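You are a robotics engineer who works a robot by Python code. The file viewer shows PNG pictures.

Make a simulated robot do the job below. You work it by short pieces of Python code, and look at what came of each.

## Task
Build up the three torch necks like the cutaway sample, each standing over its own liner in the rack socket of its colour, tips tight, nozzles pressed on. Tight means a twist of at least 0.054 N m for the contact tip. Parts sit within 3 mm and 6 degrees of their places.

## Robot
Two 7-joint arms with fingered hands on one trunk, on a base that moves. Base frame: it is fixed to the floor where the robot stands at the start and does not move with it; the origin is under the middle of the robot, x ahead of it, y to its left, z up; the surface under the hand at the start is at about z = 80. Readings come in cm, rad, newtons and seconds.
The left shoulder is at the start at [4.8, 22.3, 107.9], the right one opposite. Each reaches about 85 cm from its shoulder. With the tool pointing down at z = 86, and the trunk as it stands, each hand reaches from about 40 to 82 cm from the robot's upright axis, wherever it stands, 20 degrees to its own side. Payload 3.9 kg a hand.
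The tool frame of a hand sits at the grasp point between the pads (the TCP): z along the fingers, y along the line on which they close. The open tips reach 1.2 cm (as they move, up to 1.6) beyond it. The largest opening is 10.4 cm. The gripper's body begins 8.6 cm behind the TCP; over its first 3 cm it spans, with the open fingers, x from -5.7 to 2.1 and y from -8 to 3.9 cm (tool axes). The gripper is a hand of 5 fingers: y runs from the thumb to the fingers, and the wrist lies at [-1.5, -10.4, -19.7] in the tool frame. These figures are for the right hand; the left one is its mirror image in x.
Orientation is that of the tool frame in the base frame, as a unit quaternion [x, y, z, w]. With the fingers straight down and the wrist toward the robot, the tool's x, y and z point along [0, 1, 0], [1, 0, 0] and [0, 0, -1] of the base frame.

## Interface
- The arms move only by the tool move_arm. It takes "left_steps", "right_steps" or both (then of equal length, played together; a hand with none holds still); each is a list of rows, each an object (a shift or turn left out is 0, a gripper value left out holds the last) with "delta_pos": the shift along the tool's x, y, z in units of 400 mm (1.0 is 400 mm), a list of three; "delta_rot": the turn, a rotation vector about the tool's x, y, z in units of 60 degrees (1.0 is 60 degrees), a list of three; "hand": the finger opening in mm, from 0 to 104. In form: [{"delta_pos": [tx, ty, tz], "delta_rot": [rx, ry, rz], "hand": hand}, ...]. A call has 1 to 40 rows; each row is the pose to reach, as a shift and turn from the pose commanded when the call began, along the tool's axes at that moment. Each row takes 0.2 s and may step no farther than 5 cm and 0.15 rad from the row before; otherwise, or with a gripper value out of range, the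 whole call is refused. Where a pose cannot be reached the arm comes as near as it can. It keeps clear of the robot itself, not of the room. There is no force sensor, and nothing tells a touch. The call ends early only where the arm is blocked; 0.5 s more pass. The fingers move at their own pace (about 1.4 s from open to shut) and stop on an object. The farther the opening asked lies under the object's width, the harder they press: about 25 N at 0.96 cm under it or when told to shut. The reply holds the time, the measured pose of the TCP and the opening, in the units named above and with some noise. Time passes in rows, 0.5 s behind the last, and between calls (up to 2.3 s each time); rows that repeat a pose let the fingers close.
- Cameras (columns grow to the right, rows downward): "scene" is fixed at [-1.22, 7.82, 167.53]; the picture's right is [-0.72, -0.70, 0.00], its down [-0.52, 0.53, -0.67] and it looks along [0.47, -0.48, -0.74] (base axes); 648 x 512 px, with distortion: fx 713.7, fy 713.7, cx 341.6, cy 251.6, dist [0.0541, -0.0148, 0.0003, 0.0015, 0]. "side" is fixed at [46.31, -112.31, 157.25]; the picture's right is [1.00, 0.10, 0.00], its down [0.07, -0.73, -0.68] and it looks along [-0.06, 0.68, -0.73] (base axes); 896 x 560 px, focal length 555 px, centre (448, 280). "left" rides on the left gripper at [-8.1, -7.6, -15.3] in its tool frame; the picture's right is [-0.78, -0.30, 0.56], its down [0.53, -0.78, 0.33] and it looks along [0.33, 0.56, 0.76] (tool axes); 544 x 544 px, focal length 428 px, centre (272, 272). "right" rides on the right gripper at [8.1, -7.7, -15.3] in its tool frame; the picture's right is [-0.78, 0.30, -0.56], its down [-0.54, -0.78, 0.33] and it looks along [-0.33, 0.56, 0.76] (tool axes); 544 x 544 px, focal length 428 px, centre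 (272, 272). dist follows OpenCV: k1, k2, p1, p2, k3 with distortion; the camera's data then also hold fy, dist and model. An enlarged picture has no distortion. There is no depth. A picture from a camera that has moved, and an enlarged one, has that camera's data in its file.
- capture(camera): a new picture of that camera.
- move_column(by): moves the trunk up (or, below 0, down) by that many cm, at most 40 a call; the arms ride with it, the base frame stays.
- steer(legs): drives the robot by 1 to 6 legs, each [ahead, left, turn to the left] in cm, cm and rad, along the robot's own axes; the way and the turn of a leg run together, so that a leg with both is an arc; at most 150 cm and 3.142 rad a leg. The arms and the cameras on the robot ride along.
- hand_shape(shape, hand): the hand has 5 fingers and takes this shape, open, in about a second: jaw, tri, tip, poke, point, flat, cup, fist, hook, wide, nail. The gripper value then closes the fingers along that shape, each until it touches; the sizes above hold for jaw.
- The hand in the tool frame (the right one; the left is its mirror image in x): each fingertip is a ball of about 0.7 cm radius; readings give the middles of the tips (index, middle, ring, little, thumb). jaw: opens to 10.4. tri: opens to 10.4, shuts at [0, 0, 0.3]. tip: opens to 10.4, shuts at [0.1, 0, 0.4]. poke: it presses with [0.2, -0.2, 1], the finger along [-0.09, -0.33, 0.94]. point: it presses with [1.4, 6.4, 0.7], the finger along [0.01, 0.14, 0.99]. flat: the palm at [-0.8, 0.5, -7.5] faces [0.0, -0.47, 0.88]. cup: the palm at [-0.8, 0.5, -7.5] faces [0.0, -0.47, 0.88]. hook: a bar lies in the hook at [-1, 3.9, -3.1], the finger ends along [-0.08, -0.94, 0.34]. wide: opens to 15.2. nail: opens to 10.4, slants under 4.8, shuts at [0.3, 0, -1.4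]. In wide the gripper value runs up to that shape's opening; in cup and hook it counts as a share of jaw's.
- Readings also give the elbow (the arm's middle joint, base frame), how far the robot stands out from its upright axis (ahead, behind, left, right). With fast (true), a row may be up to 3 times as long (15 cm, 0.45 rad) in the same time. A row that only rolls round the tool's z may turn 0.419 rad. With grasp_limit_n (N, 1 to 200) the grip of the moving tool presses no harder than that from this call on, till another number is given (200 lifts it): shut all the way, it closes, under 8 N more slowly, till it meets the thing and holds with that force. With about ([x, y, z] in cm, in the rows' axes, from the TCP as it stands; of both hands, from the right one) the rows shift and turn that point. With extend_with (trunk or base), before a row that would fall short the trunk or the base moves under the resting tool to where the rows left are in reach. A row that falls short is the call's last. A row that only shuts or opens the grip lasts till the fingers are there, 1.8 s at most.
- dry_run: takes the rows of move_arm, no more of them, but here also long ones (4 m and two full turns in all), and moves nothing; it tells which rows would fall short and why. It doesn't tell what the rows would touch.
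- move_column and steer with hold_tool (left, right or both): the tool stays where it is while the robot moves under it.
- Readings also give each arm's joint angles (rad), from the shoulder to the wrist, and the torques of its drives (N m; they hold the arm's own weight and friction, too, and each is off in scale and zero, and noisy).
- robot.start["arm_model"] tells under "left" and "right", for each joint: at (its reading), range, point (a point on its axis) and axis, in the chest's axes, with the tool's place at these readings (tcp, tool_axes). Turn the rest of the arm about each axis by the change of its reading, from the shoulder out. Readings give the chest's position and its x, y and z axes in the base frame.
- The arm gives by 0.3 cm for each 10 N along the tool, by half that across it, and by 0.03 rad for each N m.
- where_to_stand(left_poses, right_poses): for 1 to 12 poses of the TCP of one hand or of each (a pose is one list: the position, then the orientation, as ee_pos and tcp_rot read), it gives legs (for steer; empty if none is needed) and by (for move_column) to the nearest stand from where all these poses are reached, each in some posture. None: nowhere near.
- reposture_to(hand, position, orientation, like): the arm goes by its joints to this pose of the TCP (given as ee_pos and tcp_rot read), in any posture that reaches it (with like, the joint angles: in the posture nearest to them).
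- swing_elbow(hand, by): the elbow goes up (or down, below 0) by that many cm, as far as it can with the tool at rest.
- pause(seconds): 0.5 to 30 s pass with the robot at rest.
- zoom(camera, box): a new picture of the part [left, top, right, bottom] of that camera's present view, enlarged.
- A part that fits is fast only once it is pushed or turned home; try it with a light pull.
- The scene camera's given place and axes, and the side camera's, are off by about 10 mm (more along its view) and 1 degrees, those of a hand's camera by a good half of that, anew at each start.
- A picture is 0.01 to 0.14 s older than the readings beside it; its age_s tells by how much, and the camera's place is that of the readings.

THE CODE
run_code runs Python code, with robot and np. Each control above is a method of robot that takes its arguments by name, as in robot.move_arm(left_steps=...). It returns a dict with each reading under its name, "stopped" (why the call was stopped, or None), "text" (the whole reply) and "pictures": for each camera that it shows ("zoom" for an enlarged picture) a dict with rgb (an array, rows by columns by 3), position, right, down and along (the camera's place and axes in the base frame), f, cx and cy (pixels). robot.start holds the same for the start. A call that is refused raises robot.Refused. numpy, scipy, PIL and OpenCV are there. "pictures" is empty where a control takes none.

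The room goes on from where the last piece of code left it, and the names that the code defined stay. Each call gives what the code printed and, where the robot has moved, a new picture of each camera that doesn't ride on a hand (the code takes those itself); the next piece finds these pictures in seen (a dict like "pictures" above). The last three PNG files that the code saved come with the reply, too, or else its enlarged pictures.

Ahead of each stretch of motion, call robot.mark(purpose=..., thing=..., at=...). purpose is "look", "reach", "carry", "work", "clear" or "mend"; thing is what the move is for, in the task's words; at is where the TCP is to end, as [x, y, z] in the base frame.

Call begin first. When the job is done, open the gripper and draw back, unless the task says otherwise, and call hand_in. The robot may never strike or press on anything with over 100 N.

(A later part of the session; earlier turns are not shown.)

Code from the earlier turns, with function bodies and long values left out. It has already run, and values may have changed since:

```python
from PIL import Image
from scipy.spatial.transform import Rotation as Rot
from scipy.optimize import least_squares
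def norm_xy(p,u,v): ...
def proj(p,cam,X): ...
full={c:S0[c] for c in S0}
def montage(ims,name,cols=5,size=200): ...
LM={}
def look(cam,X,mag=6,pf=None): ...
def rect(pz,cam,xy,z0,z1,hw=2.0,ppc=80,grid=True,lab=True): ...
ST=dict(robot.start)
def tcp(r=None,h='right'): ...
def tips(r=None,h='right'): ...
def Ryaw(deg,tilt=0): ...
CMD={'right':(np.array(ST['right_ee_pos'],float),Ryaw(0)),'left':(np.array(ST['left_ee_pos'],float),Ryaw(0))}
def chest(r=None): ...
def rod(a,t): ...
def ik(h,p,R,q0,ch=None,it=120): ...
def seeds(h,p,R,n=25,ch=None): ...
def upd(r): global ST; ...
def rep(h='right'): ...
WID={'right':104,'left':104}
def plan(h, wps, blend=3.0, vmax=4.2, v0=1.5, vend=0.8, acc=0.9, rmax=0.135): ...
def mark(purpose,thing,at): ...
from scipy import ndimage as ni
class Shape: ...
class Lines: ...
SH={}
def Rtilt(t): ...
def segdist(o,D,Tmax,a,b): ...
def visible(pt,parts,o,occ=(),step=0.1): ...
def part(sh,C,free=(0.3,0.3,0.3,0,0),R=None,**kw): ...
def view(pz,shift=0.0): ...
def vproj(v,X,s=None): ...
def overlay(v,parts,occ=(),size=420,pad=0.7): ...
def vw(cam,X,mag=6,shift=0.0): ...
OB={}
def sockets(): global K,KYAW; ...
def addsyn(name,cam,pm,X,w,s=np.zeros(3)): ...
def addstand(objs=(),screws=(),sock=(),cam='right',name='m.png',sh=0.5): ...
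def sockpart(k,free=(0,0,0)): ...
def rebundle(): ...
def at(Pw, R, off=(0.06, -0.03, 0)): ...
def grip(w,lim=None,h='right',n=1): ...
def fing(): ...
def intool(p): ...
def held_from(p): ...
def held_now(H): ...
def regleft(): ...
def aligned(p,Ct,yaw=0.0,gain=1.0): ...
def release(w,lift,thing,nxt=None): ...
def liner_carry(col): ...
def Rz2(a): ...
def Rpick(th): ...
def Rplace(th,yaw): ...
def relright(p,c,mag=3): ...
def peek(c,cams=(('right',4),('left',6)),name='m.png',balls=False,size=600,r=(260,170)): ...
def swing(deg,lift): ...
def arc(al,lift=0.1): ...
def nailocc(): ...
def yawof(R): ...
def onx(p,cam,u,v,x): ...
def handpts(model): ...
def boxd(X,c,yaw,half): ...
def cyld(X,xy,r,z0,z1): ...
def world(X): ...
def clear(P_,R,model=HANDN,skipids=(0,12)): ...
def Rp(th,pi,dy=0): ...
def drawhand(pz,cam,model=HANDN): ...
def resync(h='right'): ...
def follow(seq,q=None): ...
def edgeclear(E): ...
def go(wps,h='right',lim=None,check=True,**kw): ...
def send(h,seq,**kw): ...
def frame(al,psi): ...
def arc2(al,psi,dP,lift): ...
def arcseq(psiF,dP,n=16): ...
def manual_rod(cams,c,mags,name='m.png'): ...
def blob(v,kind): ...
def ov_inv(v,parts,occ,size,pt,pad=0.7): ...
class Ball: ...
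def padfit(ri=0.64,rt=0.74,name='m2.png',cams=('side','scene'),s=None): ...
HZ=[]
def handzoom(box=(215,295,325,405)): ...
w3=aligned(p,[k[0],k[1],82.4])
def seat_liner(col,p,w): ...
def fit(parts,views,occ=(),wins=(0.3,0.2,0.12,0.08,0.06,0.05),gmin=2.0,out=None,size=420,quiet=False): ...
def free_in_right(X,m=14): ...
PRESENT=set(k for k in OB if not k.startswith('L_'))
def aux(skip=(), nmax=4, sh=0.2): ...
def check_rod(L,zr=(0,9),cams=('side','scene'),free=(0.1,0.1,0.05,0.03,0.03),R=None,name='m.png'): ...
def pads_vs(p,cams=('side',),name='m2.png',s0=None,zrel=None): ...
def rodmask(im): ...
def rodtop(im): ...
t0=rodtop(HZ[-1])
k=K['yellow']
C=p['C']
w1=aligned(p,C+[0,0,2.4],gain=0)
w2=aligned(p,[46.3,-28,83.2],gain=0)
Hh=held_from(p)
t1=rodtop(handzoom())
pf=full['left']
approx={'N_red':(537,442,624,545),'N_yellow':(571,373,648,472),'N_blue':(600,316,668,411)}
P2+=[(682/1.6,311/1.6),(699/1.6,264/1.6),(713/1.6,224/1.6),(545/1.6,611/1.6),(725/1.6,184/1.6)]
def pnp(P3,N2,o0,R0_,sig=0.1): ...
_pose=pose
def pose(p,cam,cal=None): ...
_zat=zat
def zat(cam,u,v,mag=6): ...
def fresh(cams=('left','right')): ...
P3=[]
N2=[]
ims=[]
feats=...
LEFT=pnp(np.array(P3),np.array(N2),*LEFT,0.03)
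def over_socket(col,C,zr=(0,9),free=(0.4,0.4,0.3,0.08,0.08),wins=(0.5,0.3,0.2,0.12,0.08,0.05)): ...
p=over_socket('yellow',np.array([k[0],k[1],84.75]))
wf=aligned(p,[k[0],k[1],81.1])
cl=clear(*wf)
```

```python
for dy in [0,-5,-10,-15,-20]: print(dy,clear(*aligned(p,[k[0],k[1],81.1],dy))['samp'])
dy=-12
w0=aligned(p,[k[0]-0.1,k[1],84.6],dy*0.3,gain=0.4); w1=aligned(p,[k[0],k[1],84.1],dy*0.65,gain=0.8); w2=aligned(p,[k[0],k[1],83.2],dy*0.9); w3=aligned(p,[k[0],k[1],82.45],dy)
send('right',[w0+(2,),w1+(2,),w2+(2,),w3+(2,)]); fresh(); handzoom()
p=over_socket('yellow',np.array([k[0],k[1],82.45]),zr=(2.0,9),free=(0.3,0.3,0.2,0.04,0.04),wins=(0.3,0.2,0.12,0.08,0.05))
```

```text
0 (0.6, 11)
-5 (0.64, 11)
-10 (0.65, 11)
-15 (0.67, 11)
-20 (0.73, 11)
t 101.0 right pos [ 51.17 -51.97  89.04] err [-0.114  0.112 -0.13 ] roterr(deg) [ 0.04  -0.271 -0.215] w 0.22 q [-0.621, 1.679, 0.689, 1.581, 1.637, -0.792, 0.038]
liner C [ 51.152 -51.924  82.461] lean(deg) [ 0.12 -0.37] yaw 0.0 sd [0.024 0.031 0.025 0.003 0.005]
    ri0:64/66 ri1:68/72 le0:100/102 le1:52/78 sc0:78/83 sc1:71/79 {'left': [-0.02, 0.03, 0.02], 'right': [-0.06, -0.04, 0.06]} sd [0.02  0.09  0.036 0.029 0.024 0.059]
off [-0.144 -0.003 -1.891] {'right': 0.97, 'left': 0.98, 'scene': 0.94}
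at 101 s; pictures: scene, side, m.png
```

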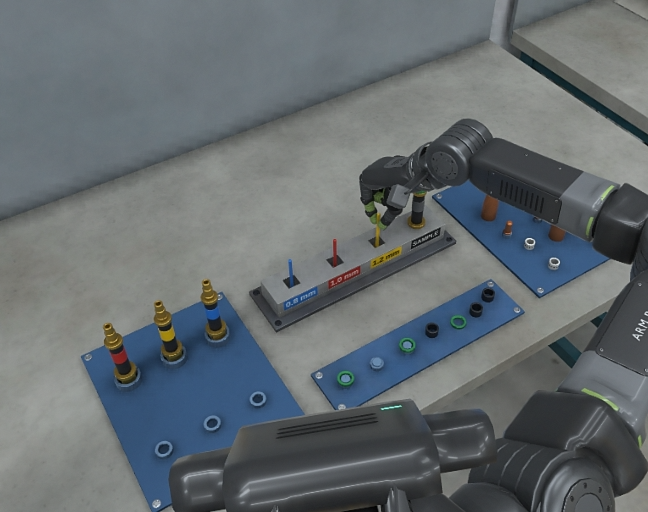

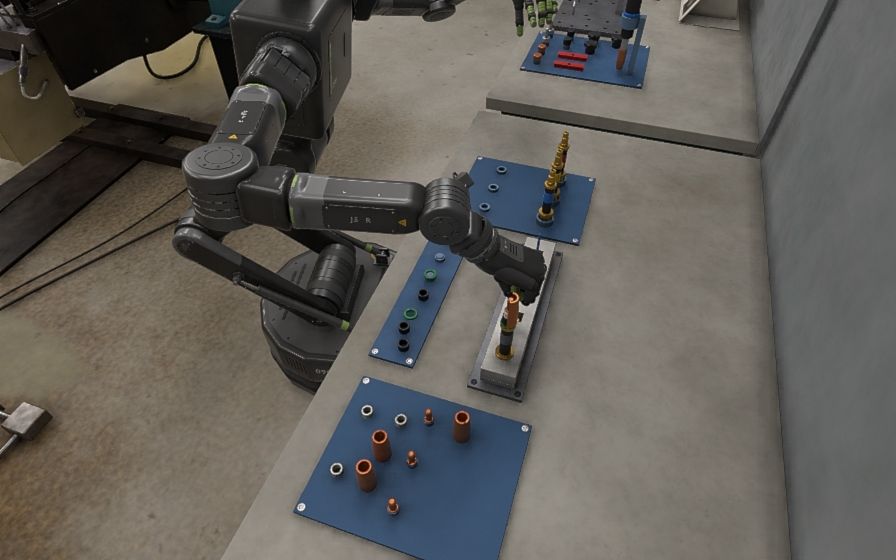

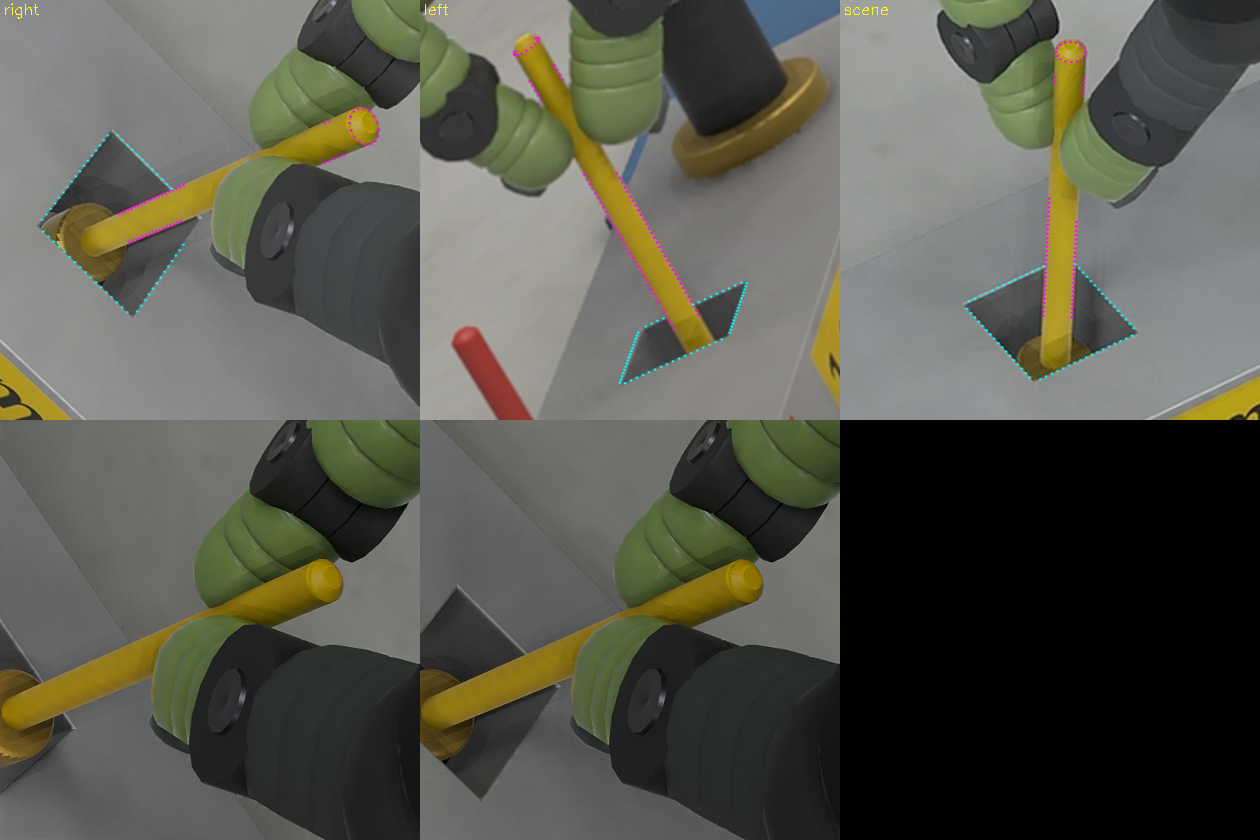

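```python
p=seat_liner('yellow',p,2)
```

```text
t 102.0 right pos [ 51.4  -52.08  87.75] err [-0.028 -0.    -0.108] roterr(deg) [ 0.031 -0.111 -0.052] w 0.22 q [-0.651, 1.695, 0.67, 1.569, 1.653, -0.744, 0.03]
liner C [ 51.319 -51.859  81.176] lean(deg) [ 1.24 -1.59] yaw 0.0 sd [0.032 0.045 0.025 0.004 0.006]
    ri0:41/42 ri1:63/63 le0:66/73 le1:58/78 sc0:54/58 sc1:67/74 {'left': [0.04, 0.03, 0.02], 'right': [-0.24, 0.07, -0.03]} sd [0.022 0.091 0.036 0.03  0.025 0.058]
off [ 0.023  0.062 -3.176] {'right': 0.98, 'left': 0.9, 'scene': 0.93}
at 102 s; pictures: scene, side, m.png
```

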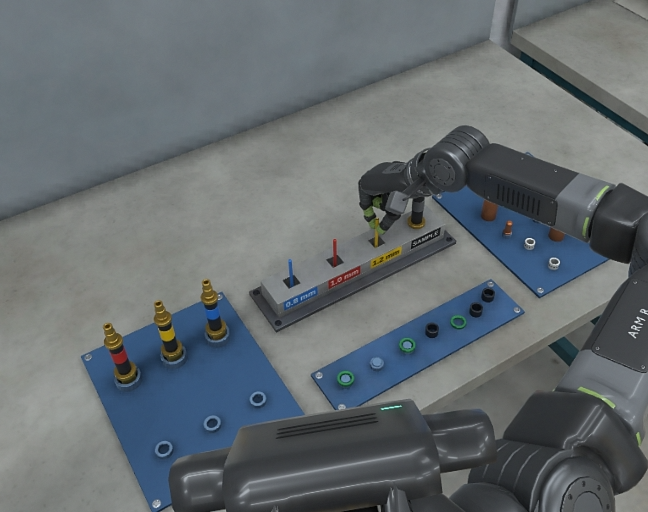

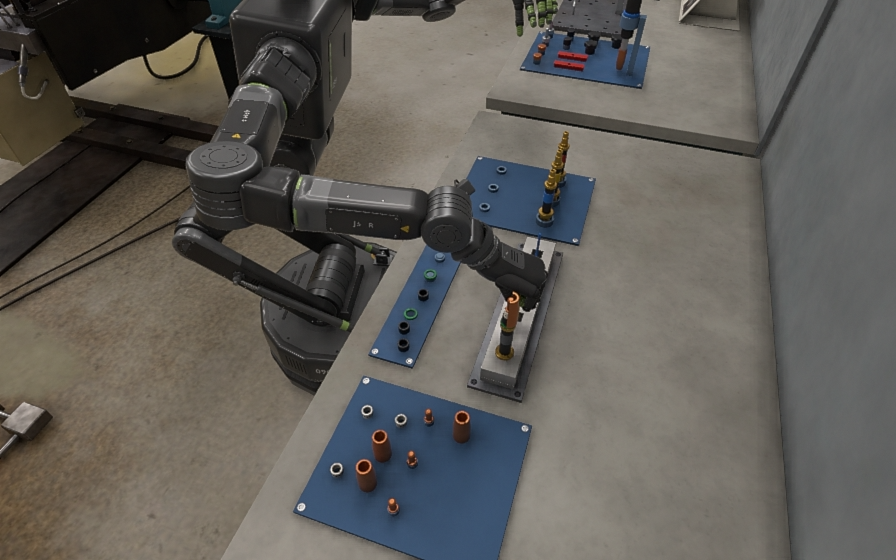

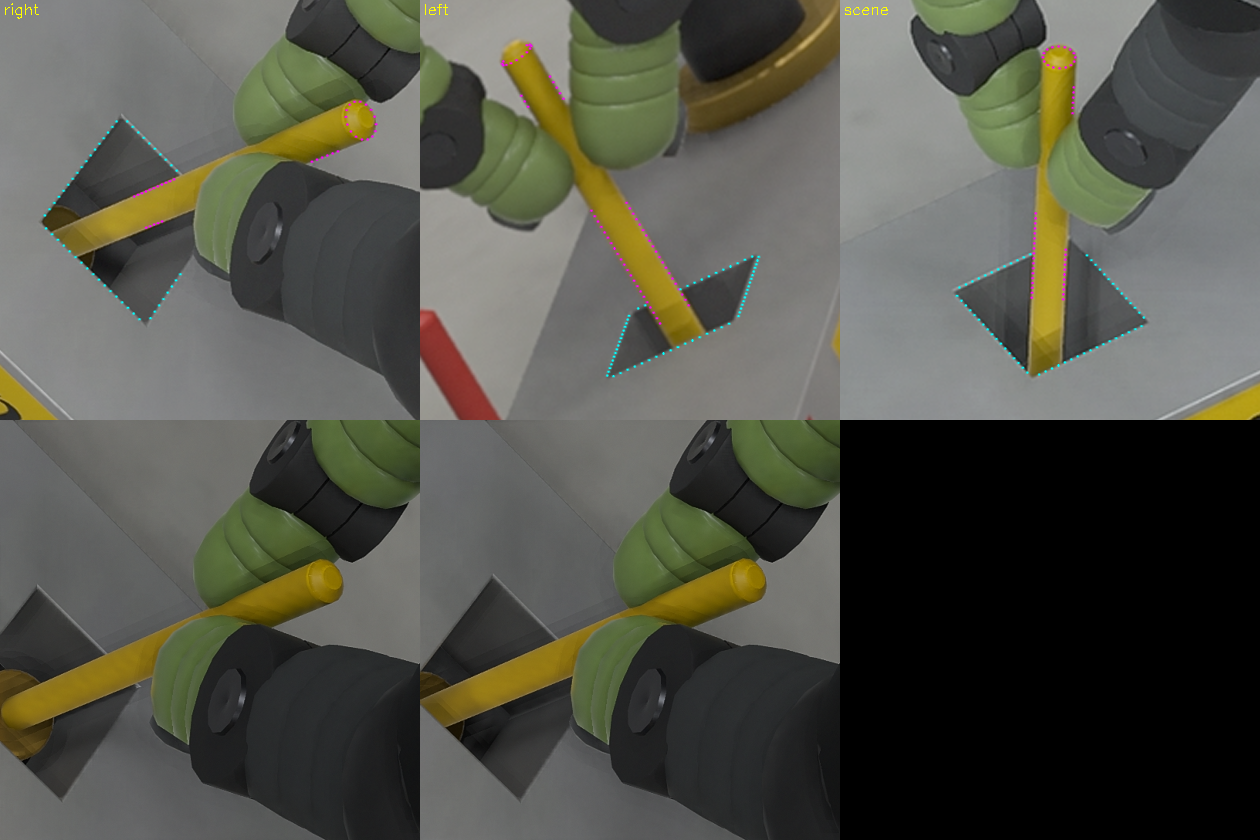

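```python
# refine the left camera once more
P3=[];N2=[]
feats=[(part('neck',OB[k_],(.3,.3,.3,.01,.01)),(3,10),3) for k_ in approx]+[(part('neck',OB['samp'],(.3,.3,.3,.01,.01),zr=(0,3.5)),(3,),5),(sockpart('blue',(.3,.3,.3)),(0,),6),(sockpart('red',(.3,.3,.3)),(0,),6),(part('washer',LM['A_fl']),(0,),6),(part('noz',OB['Z1']),(3,),6)]
for it in range(2):
  P3=[];N2=[]
  for q,hs,m in feats:
    q=dict(q); C0=q['C'].copy(); v=vw('left',C0+[0,0,np.mean(hs)],m); fit([q],[v],quiet=True,wins=(0.45,0.3,0.15,0.1,0.06))
    if q['q'].get('left',0)<0.5: print('skip',C0,q['q']); continue
    for h in hs:
        X=(q['C']+q['R'][:,2]*h-v['o'])@v['R']; P3.append(C0+[0,0,h]);N2.append(X[:2]/X[2])
  LEFT=pnp(np.array(P3),np.array(N2),*LEFT,0.03)
rows=[]
for col in ['blue','yellow','red']:
    X=OB['N_'+col]; rows.append(np.hstack([rect(look(c,X+[0,0,2]),c,X,79.5,84.0,2.0,100) for c in ['scene','left','side']]))
    print(col,[round(float(np.degrees(np.arctan2(*(pose(full[c],c)[0]-X)[[1,0]]))),1) for c in ['scene','left','side']])
im=np.vstack(rows); Image.fromarray((255*(im/255.)**0.75).astype(np.uint8)).save('m.png')
```

```text
pnp [-0.39   0.383  0.132] [-0.058 -0.246  0.094] rms 0.027967732689042464
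pnp [-0.009  0.002 -0.024] [ 0.021 -0.025  0.019] rms 0.027107035223029003
blue [151.8, 110.2, -96.7]
yellow [157.8, 115.0, -97.1]
red [163.9, 121.2, -97.5]
at 102 s; pictures: m.png
```

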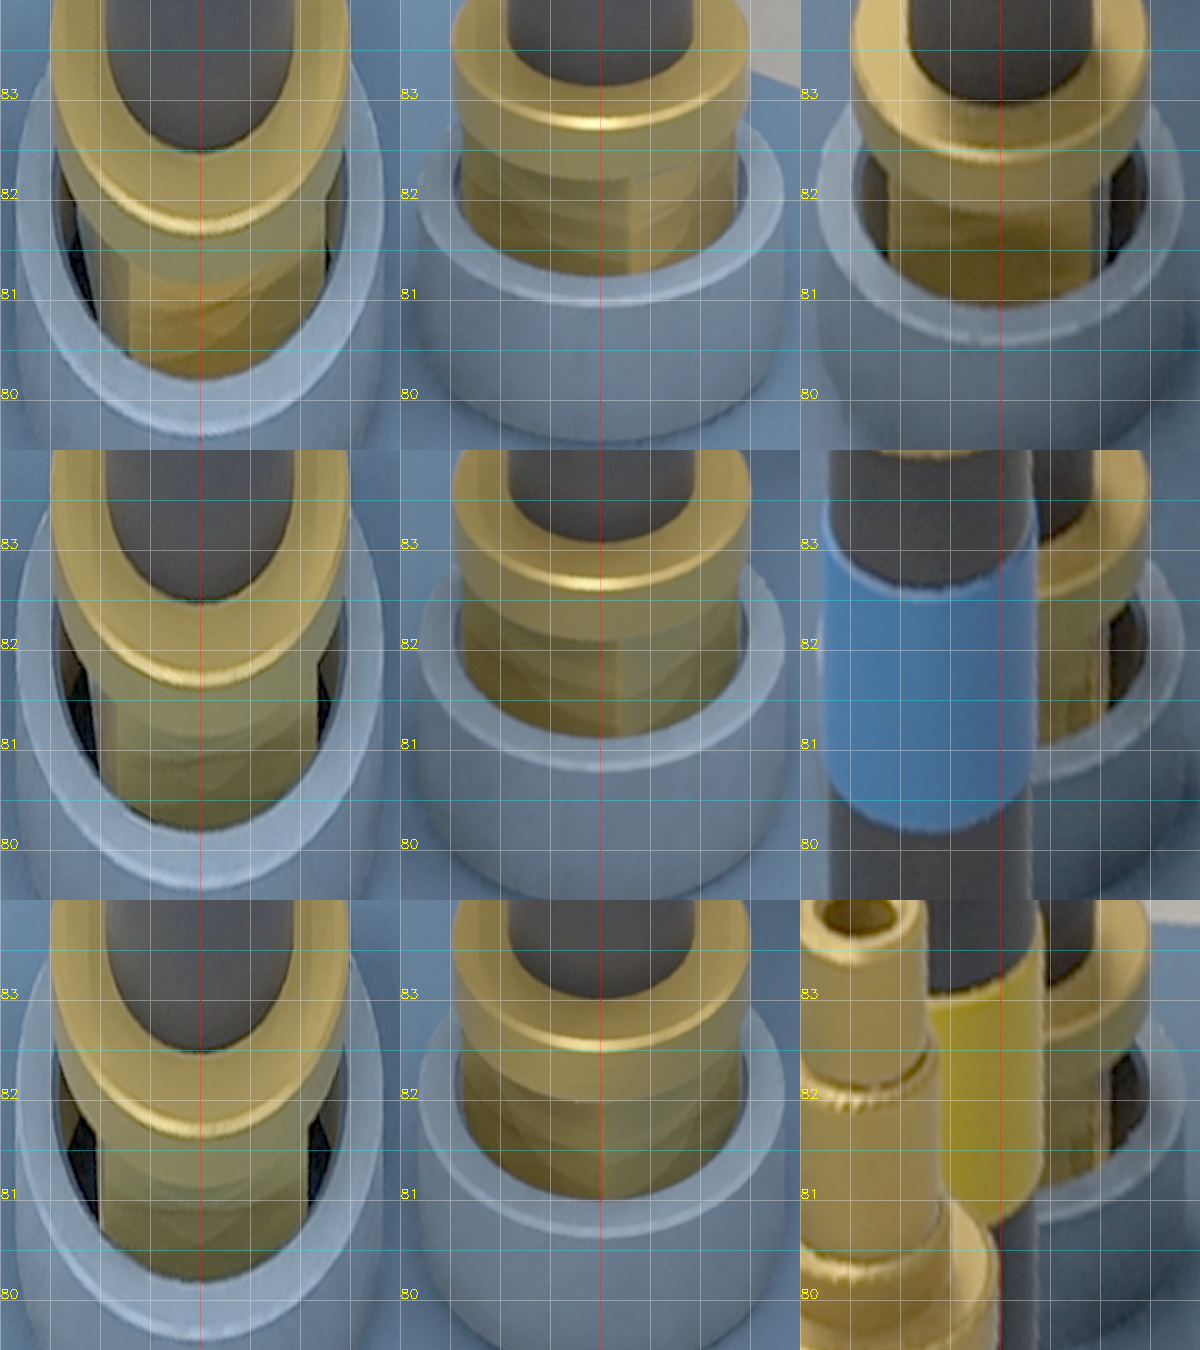

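```python
c0,Rn=CMD['right']; c0=c0.copy(); release(15,7,'yellow liner')
N=OB['N_blue']; R15=Ryaw(15); GH=8.65
go([(c0+[0,0,4],Rn,20),(np.array([52.5,-40,97.5]),Ryaw(10),40),(N*[1,1,0]+[-0.2,0,97],R15,60)],blend=3,v0=1.0,vend=1.5)
tg=at(N+[0,0,GH],R15,(-0.03,0.15,0.3)); mark('reach','blue torch neck',tg)
upd(robot.hand_shape(shape='tri',hand='right')); WID['right']=104
go([(tg+[0,0,4],R15,48),(tg,R15,34)],blend=1,v0=0.8,vend=0.5,acc=0.4,vmax=1.5,lim=200); print(ST['right_fingertips']); fresh()
def box(h,z0,z1):
    c=[(h,h),(-h,h),(-h,-h),(h,-h)]; segs=[]
    for i in range(4): segs+=[((*c[i],z0),(*c[i],z1)),((*c[i],z0),(*c[(i+1)%4],z0))]
    b=Lines(segs); b.inside=lambda L:(np.abs(L[...,0])<h-0.04)&(np.abs(L[...,1])<h-0.04)&(L[...,2]>z0+0.04)&(L[...,2]<z1); return b
SH['key']=box(1.0,0.05,2.5)
def fing3():
    T=tips(); t,R=tcp()
    return [(T[i],T[i]+R@np.array([0,2.2,-2.6]),0.85) for i in (0,1)]+[(T[4],T[4]+R@np.array([0,-1.6,-3]),1.0)]
def where(p,v,zs=0.3):
    t,R_=tcp(); t=t+v['s']; a_=R_.T@p['R'][:,2]; c_=R_.T@(p['C']-t); pad=c_+a_*(zs-c_[2])/a_[2]
    print('axis at pads',pad[:2].round(2),'axis',a_.round(3),'base depth',c_[2].round(2),'true-cmd',(t-CMD['right'][0]).round(2)); return pad
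ims=[]; p=part('neck',N,(0,0,0),name='neck'); v=vw('right',N+[0,0,8],2,0.15); ap,av=aux(skip=('N_blue',))
fit([p]+ap,[v]+av,fing3(),out=ims); where(p,v)
for col in ['blue','red','yellow']:
    C=np.array([K[col][0],K[col][1],81.1]); c=C+[0,0,6]; q=part('liner',C,(0.1,0.1,0.2,0.03,0.03),name=col,zr=(3.3,9))
    fit([q,sockpart(col)],[vw('scene',c),vw('side',c),vw('left',c,6,0.1)],quiet=True); print(col,(q['C']-K[col]).round(2),np.degrees(q['R'][:2,2]).round(1),q['q'])
montage(ims,'m.png',3,420)
```

```text
t 103.6 right pos [ 51.39 -52.08  87.76] err [-0.038 -0.    -0.098] roterr(deg) [ 0.031 -0.111 -0.052] w 1.34 q [-0.651, 1.693, 0.67, 1.569, 1.651, -0.744, 0.031]
t 106.5 right pos [ 56.45 -22.79  97.16] err [-0.042  0.167  0.16 ] roterr(deg) [ 0.     0.    -0.137] w 6.08 q [-0.703, 2.323, 0.846, 1.772, 1.634, -0.799, 0.656]
t 109.3 right pos [ 56.49 -22.83  89.7 ] err [-0.05   0.137  0.039] roterr(deg) [ 0.     0.    -0.137] w 3.13 q [-0.815, 2.33, 0.764, 1.812, 1.429, -0.654, 0.813]
[[0.85, 1.99, 0.46], [-0.88, 2.0, 0.29], [-2.49, -0.65, -5.58], [-3.64, -0.78, -6.32], [0.17, -2.14, 0.24]]
    ri0:407/507 ri1:413/565 ri2:368/574 ri3:32/33 {'right': [-0.12, -0.08, -0.1]} sd [0.005 0.003 0.008]
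axis at pads [-0.12  0.3 ] axis [ 0.  0. -1.] base depth 8.89 true-cmd [-0.17  0.05 -0.06]
blue [-0.05 -0.02 -3.25] [-0.  0.] {'scene': 0.99, 'side': 0.88, 'left': 0.95}
red [-0.04  0.   -3.26] [0.  0.3] {'scene': 0.98, 'side': 0.98, 'left': 0.94}
yellow [ 0.06 -0.05 -3.29] [-0.2  0.4] {'scene': 0.91, 'side': 0.57, 'left': 0.94}
at 109 s; pictures: scene, side, m.png
```

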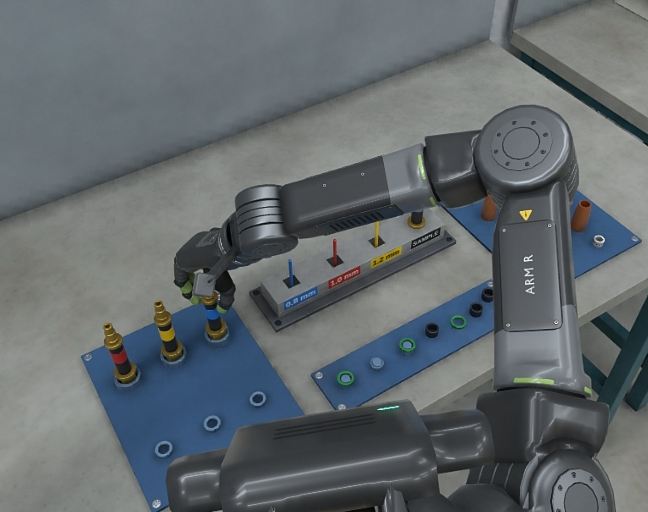

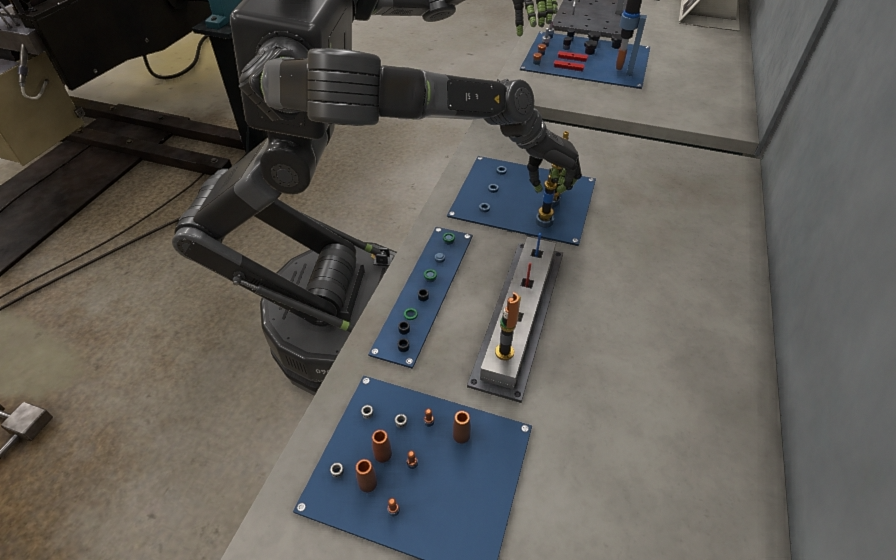

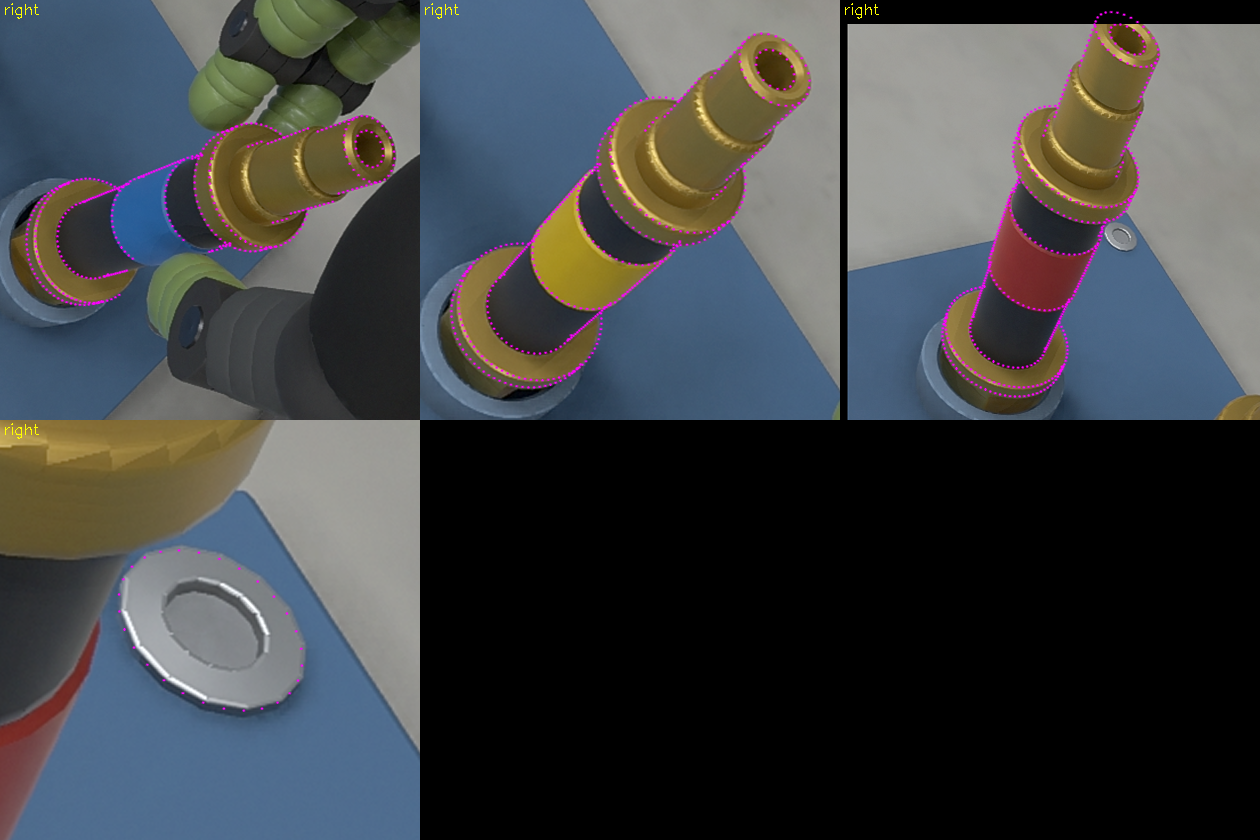

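```python
def neckfit(C,R=None,extra=(),cams=('scene','side','left'),free=(0.2,0.2,0.15,0.03,0.03),key=True,name='m.png',wins=(0.3,0.2,0.12,0.08,0.05),spin=None,ap=([],[]),zkey=None):
    ims=[]; p=part('neck',C,free,R=R,name='neck'); ps=[p]
    if key:
        sp=np.radians(KYAW) if spin is None else spin
        kq=part('key',C,(0,0,0,0,0,0.08),R=p['R']@rod([0,0,1],sp),name='key',on=0,rel=np.zeros(3),spin=sp,w=1.5); ps.append(kq)
        if zkey: kq['zr']=zkey
    c=C+[0,0,4.5]; v=vw('right',C+[0,0,6],2,0.15); vs=[v]+[vw(cm,c,4.5 if cm!='side' else 5,0.1 if cm=='left' else 0) for cm in cams]
    fit(ps+list(extra)+ap[0],vs+ap[1],fing3(),out=ims,wins=wins,size=520); montage(ims[:4],name,2,520); where(p,v)
    p['yaw']=np.degrees(np.arctan2(ps[1]['R'][1,0],ps[1]['R'][0,0]))-KYAW if key else 0
    return p
grip(0); print(ST['right_fingertips']); fresh()
p=neckfit(N,key=False,ap=aux(skip=('N_blue',),nmax=2))
```

```text
t 111.9 right pos [ 56.54 -22.85  89.66] err [ 0.     0.117 -0.001] roterr(deg) [ 0.042 -0.321 -0.046] w 1.18 q [-0.813, 2.327, 0.763, 1.817, 1.421, -0.651, 0.817]
[[0.77, 1.25, 0.32], [-1.0, 1.15, 0.45], [-2.52, -0.5, -6.55], [-3.65, -0.62, -6.96], [0.01, -1.31, 0.22]]
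neck C [ 56.658 -22.914  80.698] lean(deg) [ 0.56 -0.68] yaw 0.0 sd [0.005 0.005 0.006 0.001 0.001]
    ri0:361/438 sc0:318/451 si0:255/474 le0:364/460 ri1:431/564 ri2:424/574 {'left': [0.07, -0.09, -0.06], 'right': [-0.1, -0.07, 0.12]} sd [0.02  0.053 0.031 0.006 0.003 0.011]
axis at pads [-0.18  0.27] axis [-0.015  0.012 -1.   ] base depth 9.08 true-cmd [-0.1   0.05  0.12]
at 112 s; pictures: scene, side, m.png
```

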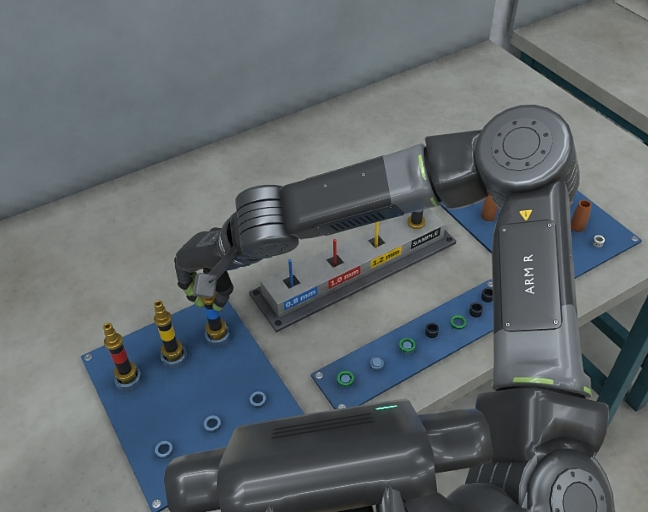

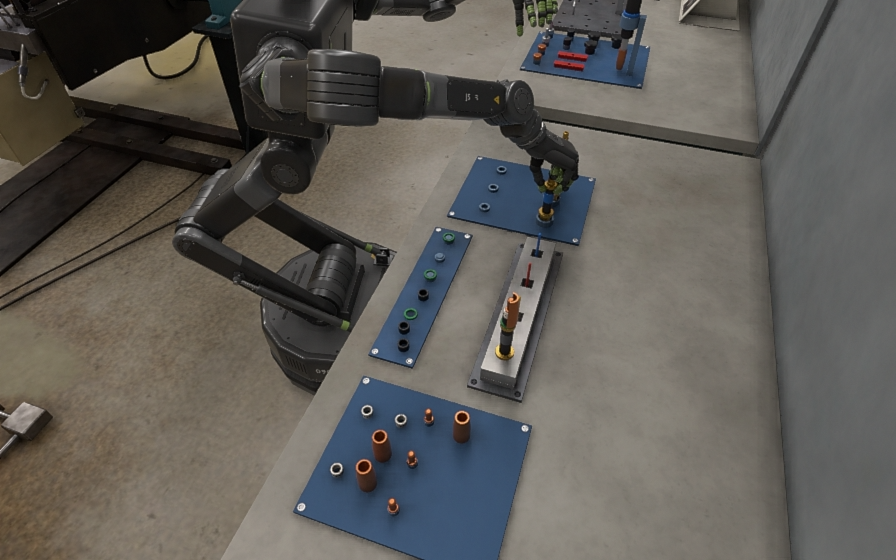

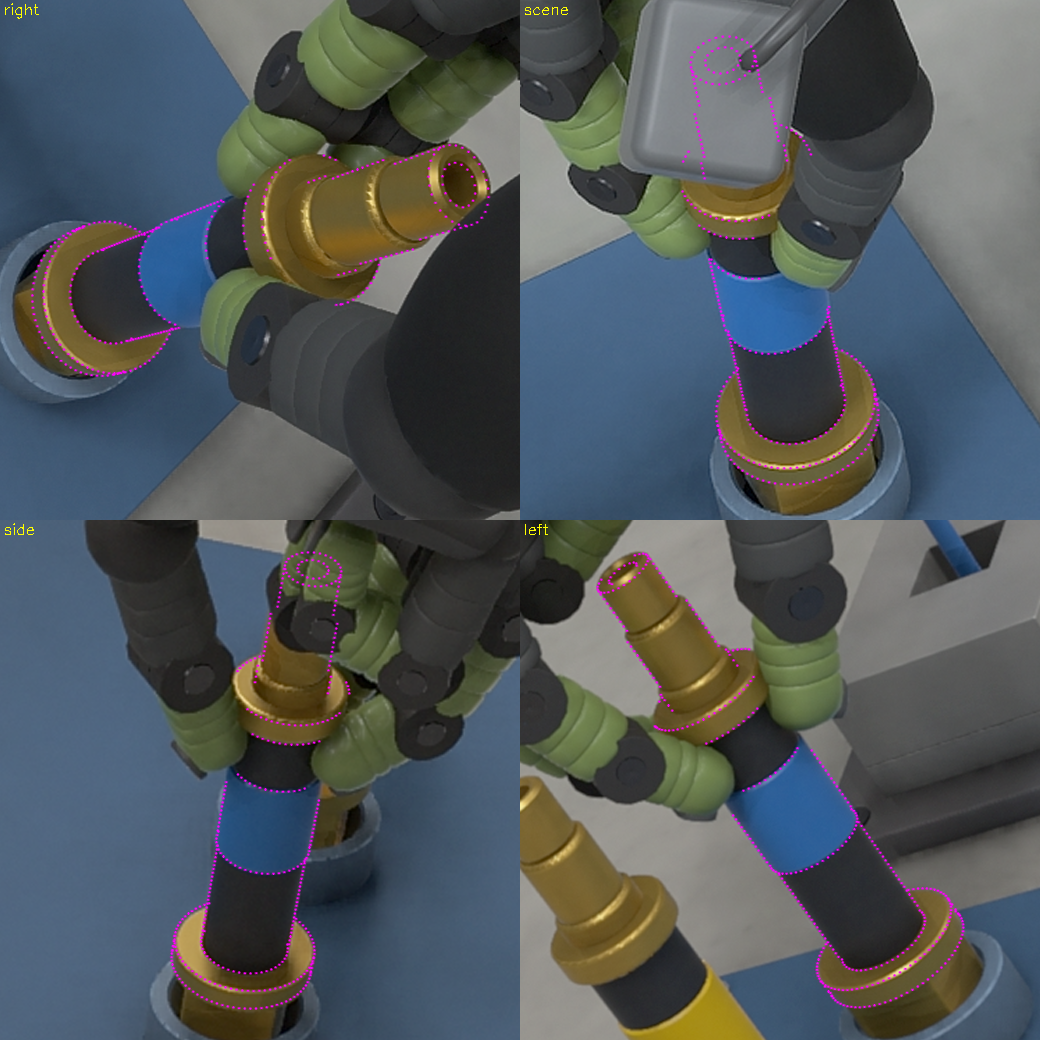

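```python
def linerpart(col,free=(0.1,0.1,0.05,0.02,0.02),zr=(3.4,9)):
    return part('liner',[K[col][0],K[col][1],81.09],free,name='liner',zr=zr)
def neck_carry(col,p,via=()):
    k=K[col]; C=p['C']; wf=aligned(p,[k[0],k[1],89.95]); mark('carry',col+' torch neck',wf[0]-[0,0,7.9])
    wps=[aligned(p,C+[0,0,4.5],gain=0)]+[aligned(p,v_) for v_ in via]+[aligned(p,[k[0],k[1],91.3]),wf]
    go(wps,blend=2.5,v0=0.6,vend=0.4,acc=0.6,vmax=3.5); print(ST['right_fingertips']); fresh()
    return neck_look(col,89.95)
def neck_look(col,z,free=(0.4,0.4,0.3,0.05,0.05),wins=(0.5,0.3,0.2,0.12,0.08,0.05),spin=None,zkey=None):
    k=K[col]; ex_=[sockpart(col)]; lp=None
    if z>86: lp=linerpart(col); ex_.append(lp)
    cams=('scene','side','left')
    p=neckfit(np.array([k[0],k[1],z]),extra=ex_,free=free,wins=wins,cams=cams,spin=spin,zkey=zkey)
    print('base-socket',(p['C']-k).round(3),'key yaw',round(p['yaw'],2))
    if lp is not None:
        p['ltop']=lp['C']+8.25*lp['R'][:,2]; print('liner top-socket',(p['ltop']-k).round(3))
    return p
PRESENT.discard('N_blue')
p=neck_carry('blue',p,via=[(56.2,-27,91.3)])
```

```text
t 115.2 right pos [ 54.47 -36.37  98.93] err [-0.075 -0.093  0.019] roterr(deg) [ 0.12  -0.168 -0.136] w 1.09 q [-0.6, 2.016, 0.808, 1.698, 1.747, -0.911, 0.227]
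[[1.13, 1.21, 0.41], [-0.95, 1.13, 0.22], [-2.51, -0.42, -6.47], [-3.65, -0.62, -6.96], [0.3, -1.17, 0.22]]
neck C [ 54.003 -36.037  90.067] lean(deg) [ 4.06 -0.83] yaw 0.0 sd [0.004 0.005 0.005 0.001 0.001]
key C [ 54.003 -36.037  90.067] lean(deg) [ 4.06 -0.83] yaw -21.7 sd [0.003]
liner C [ 54.697 -36.326  81.082] lean(deg) [-0.01 -0.17] yaw -0.0 sd [0.017 0.027 0.018 0.003 0.005]
    ri0:345/447 ri1:49/85 ri2:65/65 ri3:23/46 sc0:330/458 sc1:60/99 sc2:79/79 sc3:88/88 si0:268/464 si1:58/100 si2:74/79 si3:91/111 le0:319/442 le1:66/113 le2:55/79 le3:104/110 {'left': [-0.08, 0.17, 0.12], 'right': [0.04, -0.01, 0.11]} sd [0.012 0.046 0.017 0.012 0.008 0.021]
axis at pads [0.19 0.16] axis [-0.045  0.074 -0.996] base depth 8.96 true-cmd [-0.04 -0.11  0.12]
base-socket [-0.748  0.293  5.715] key yaw -9.18
liner top-socket [-0.054 -0.02   4.98 ]
at 115 s; pictures: scene, side, m.png
```

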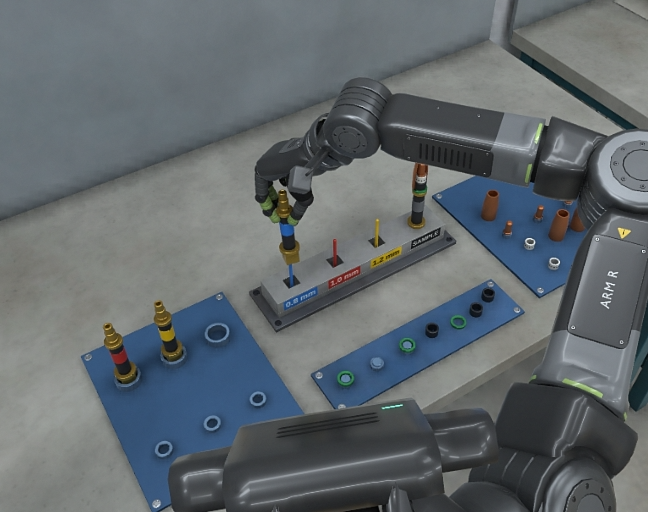

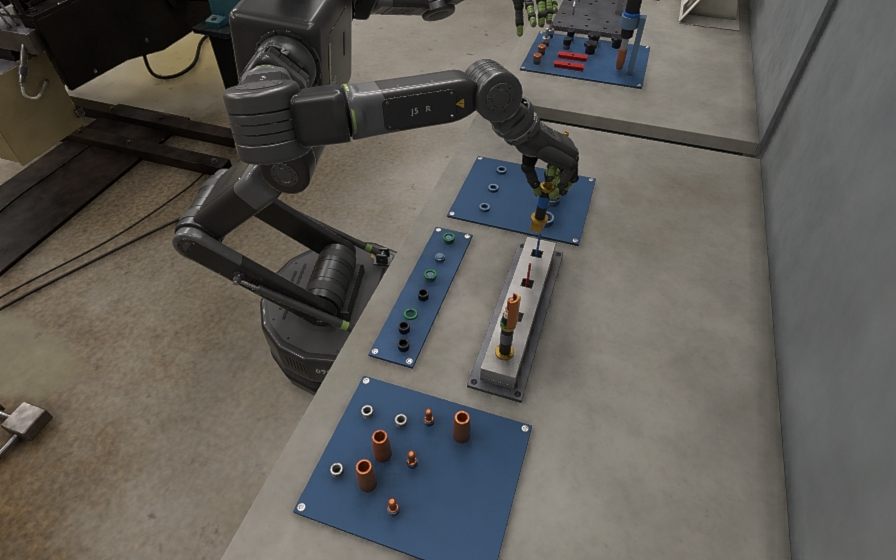

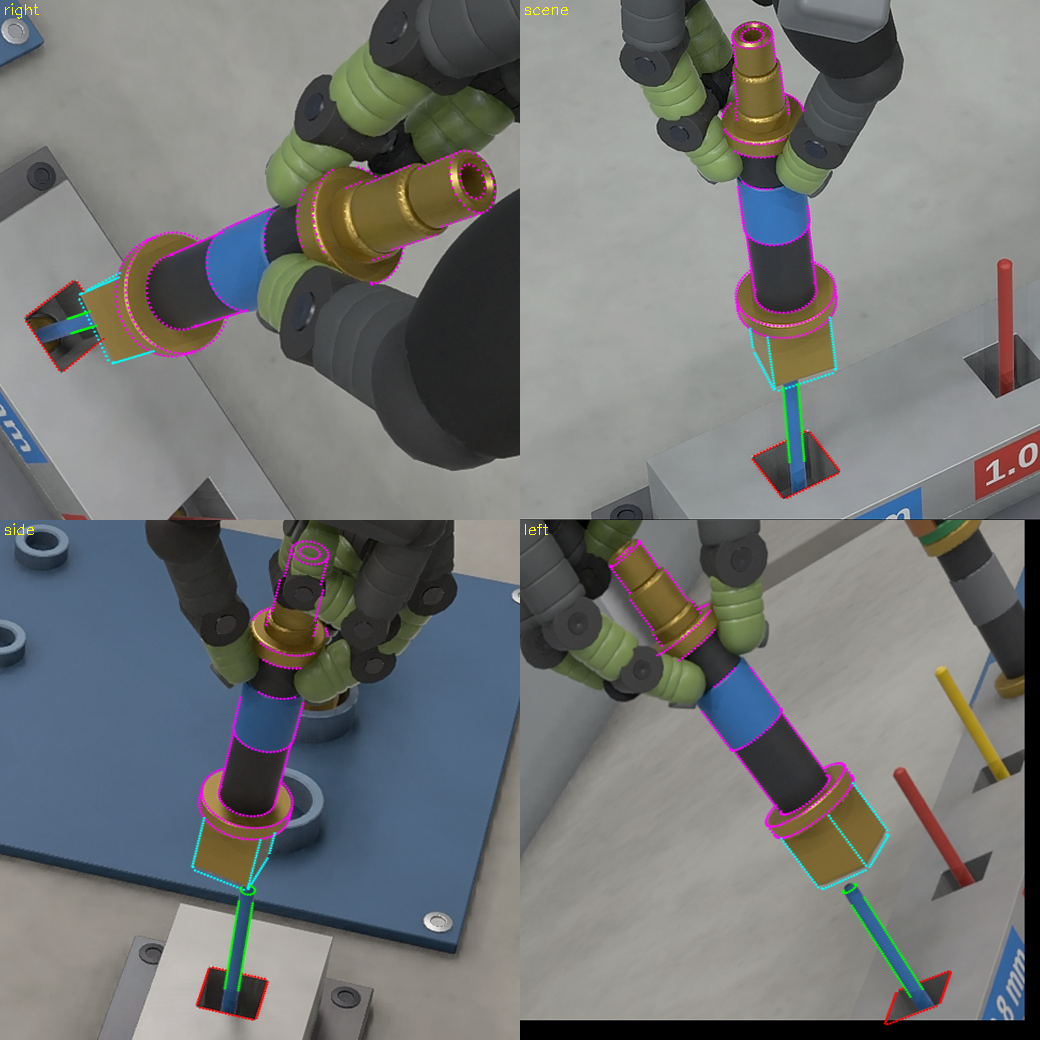

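```python
SH['key']=box(1.0,0.14,2.5)
k=K['blue']; lt=p['ltop']; handzoom()
go([aligned(p,[lt[0],lt[1],89.6],-p['yaw'])],v0=0.9,vend=0.9,acc=0.5); print(ST['right_fingertips']); fresh(); handzoom()
p=neck_look('blue',89.6,free=(0.3,0.3,0.2,0.03,0.03),wins=(0.3,0.2,0.12,0.08,0.05)); montage(HZ[-2:],'m2.png',2,400)
```

```text
t 116.7 right pos [ 54.5  -36.37  98.39] err [-0.13   0.106 -0.073] roterr(deg) [ 0.35  -0.267 -0.283] w 1.01 q [-0.635, 1.955, 0.855, 1.702, 1.805, -0.859, -0.003]
[[1.02, 1.19, 0.44], [-0.7, 1.27, 0.39], [-2.51, -0.42, -6.47], [-3.65, -0.62, -6.96], [0.3, -1.17, 0.22]]
neck C [ 54.388 -35.683  89.606] lean(deg) [ 2.07 -3.11] yaw 0.1 sd [0.004 0.005 0.005 0.001 0.001]
key C [ 54.388 -35.683  89.606] lean(deg) [ 2.07 -3.11] yaw -9.7 sd [0.004]
liner C [ 54.7   -36.346  81.047] lean(deg) [-0.03  0.05] yaw 0.0 sd [0.018 0.028 0.019 0.003 0.005]
    ri0:306/456 ri1:72/84 ri2:73/79 ri3:47/63 sc0:340/469 sc1:68/101 sc2:79/79 sc3:85/85 si0:257/476 si1:66/102 si2:77/79 si3:92/114 le0:322/447 le1:74/108 le2:60/79 le3:98/106 {'left': [-0.09, 0.26, 0.16], 'right': [-0.15, -0.04, 0.13]} sd [0.011 0.04  0.016 0.012 0.005 0.019]
axis at pads [0.1 0.4] axis [-0.106  0.088 -0.99 ] base depth 8.87 true-cmd [-0.28  0.07  0.05]
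base-socket [-0.363  0.648  5.254] key yaw 2.78
liner top-socket [-0.056 -0.008  4.945]
at 117 s; pictures: scene, side, m.png, m2.png
```

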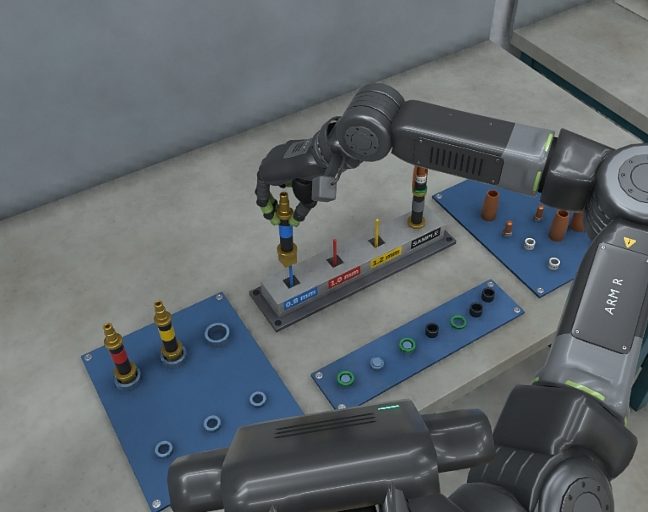

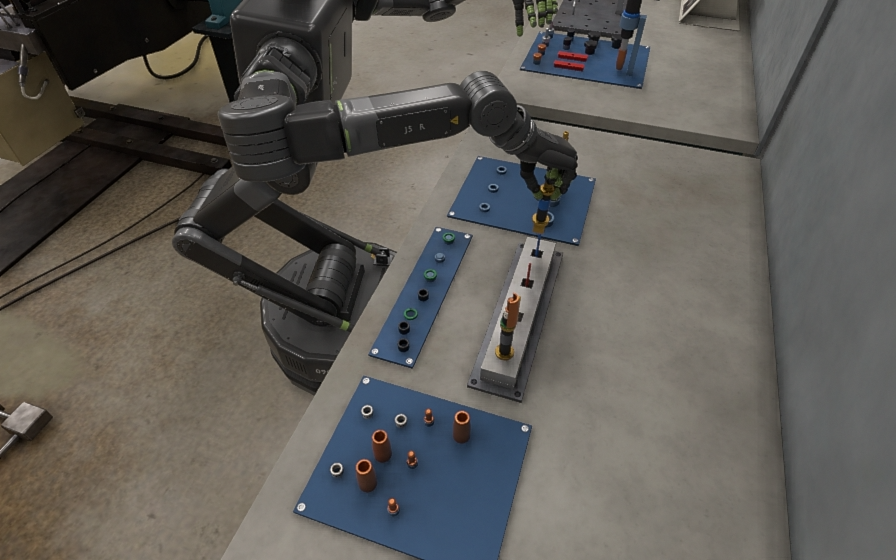

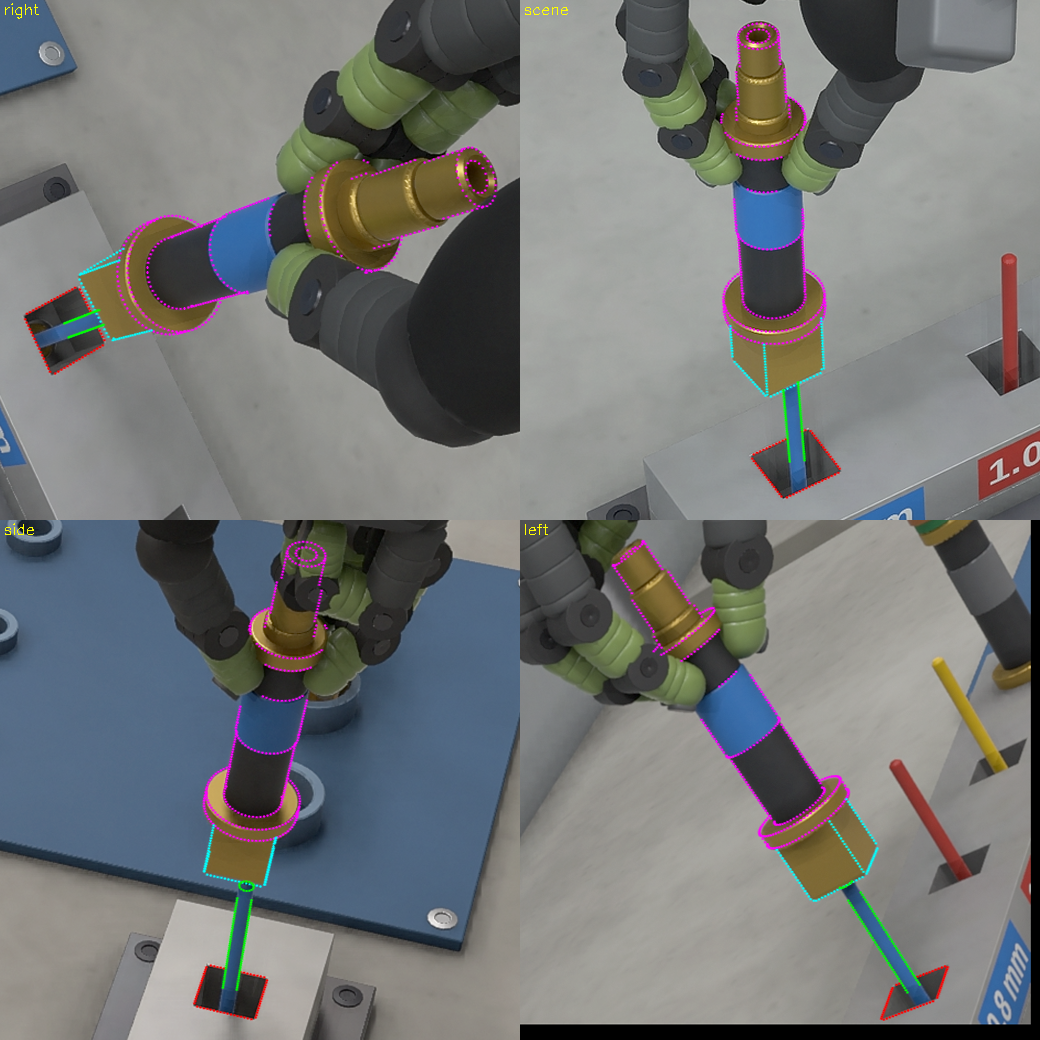

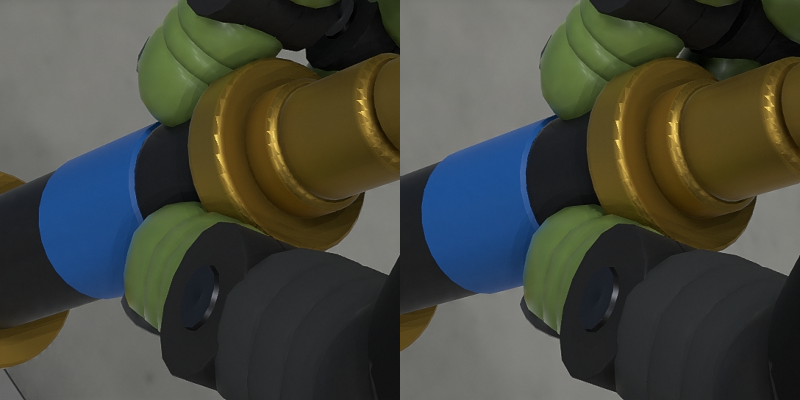

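```python
lt=p['ltop']
go([aligned(p,[lt[0],lt[1],89.55],-p['yaw'])],v0=0.9,vend=0.9,acc=0.5); print(ST['right_fingertips']); fresh(); handzoom()
p=neck_look('blue',89.55,free=(0.3,0.3,0.2,0.03,0.03),wins=(0.4,0.3,0.2,0.12,0.08,0.05)); montage(HZ[-2:],'m2.png',2,400)
```

```text
t 117.8 right pos [ 54.61 -36.58  98.49] err [0.008 0.066 0.05 ] roterr(deg) [ 0.445 -0.222  0.104] w 1.03 q [-0.599, 1.955, 0.822, 1.759, 1.67, -0.845, 0.119]
[[1.02, 1.19, 0.44], [-0.7, 1.27, 0.39], [-2.51, -0.42, -6.47], [-3.65, -0.62, -6.96], [0.3, -1.17, 0.22]]
neck C [ 54.796 -36.386  89.594] lean(deg) [-0.19 -0.05] yaw -0.0 sd [0.004 0.004 0.004 0.001 0.001]
key C [ 54.796 -36.386  89.594] lean(deg) [-0.19 -0.05] yaw -12.5 sd [0.003]
liner C [ 54.697 -36.334  81.099] lean(deg) [ 0.   -0.06] yaw 0.0 sd [0.019 0.028 0.025 0.003 0.005]
    ri0:308/446 ri1:72/83 ri2:78/79 ri3:86/86 sc0:331/460 sc1:78/99 sc2:79/79 sc3:95/97 si0:256/468 si1:68/96 si2:78/79 si3:76/98 le0:306/446 le1:63/107 le2:62/79 le3:104/110 {'left': [-0.1, 0.25, 0.16], 'right': [-0.19, -0.15, 0.01]} sd [0.011 0.043 0.017 0.012 0.006 0.018]
axis at pads [0.22 0.42] axis [-0.104  0.084 -0.991] base depth 8.84 true-cmd [-0.19 -0.09  0.06]
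base-socket [ 0.045 -0.056  5.242] key yaw -0.04
liner top-socket [-0.053 -0.013  4.997]
at 118 s; pictures: scene, side, m.png, m2.png
```

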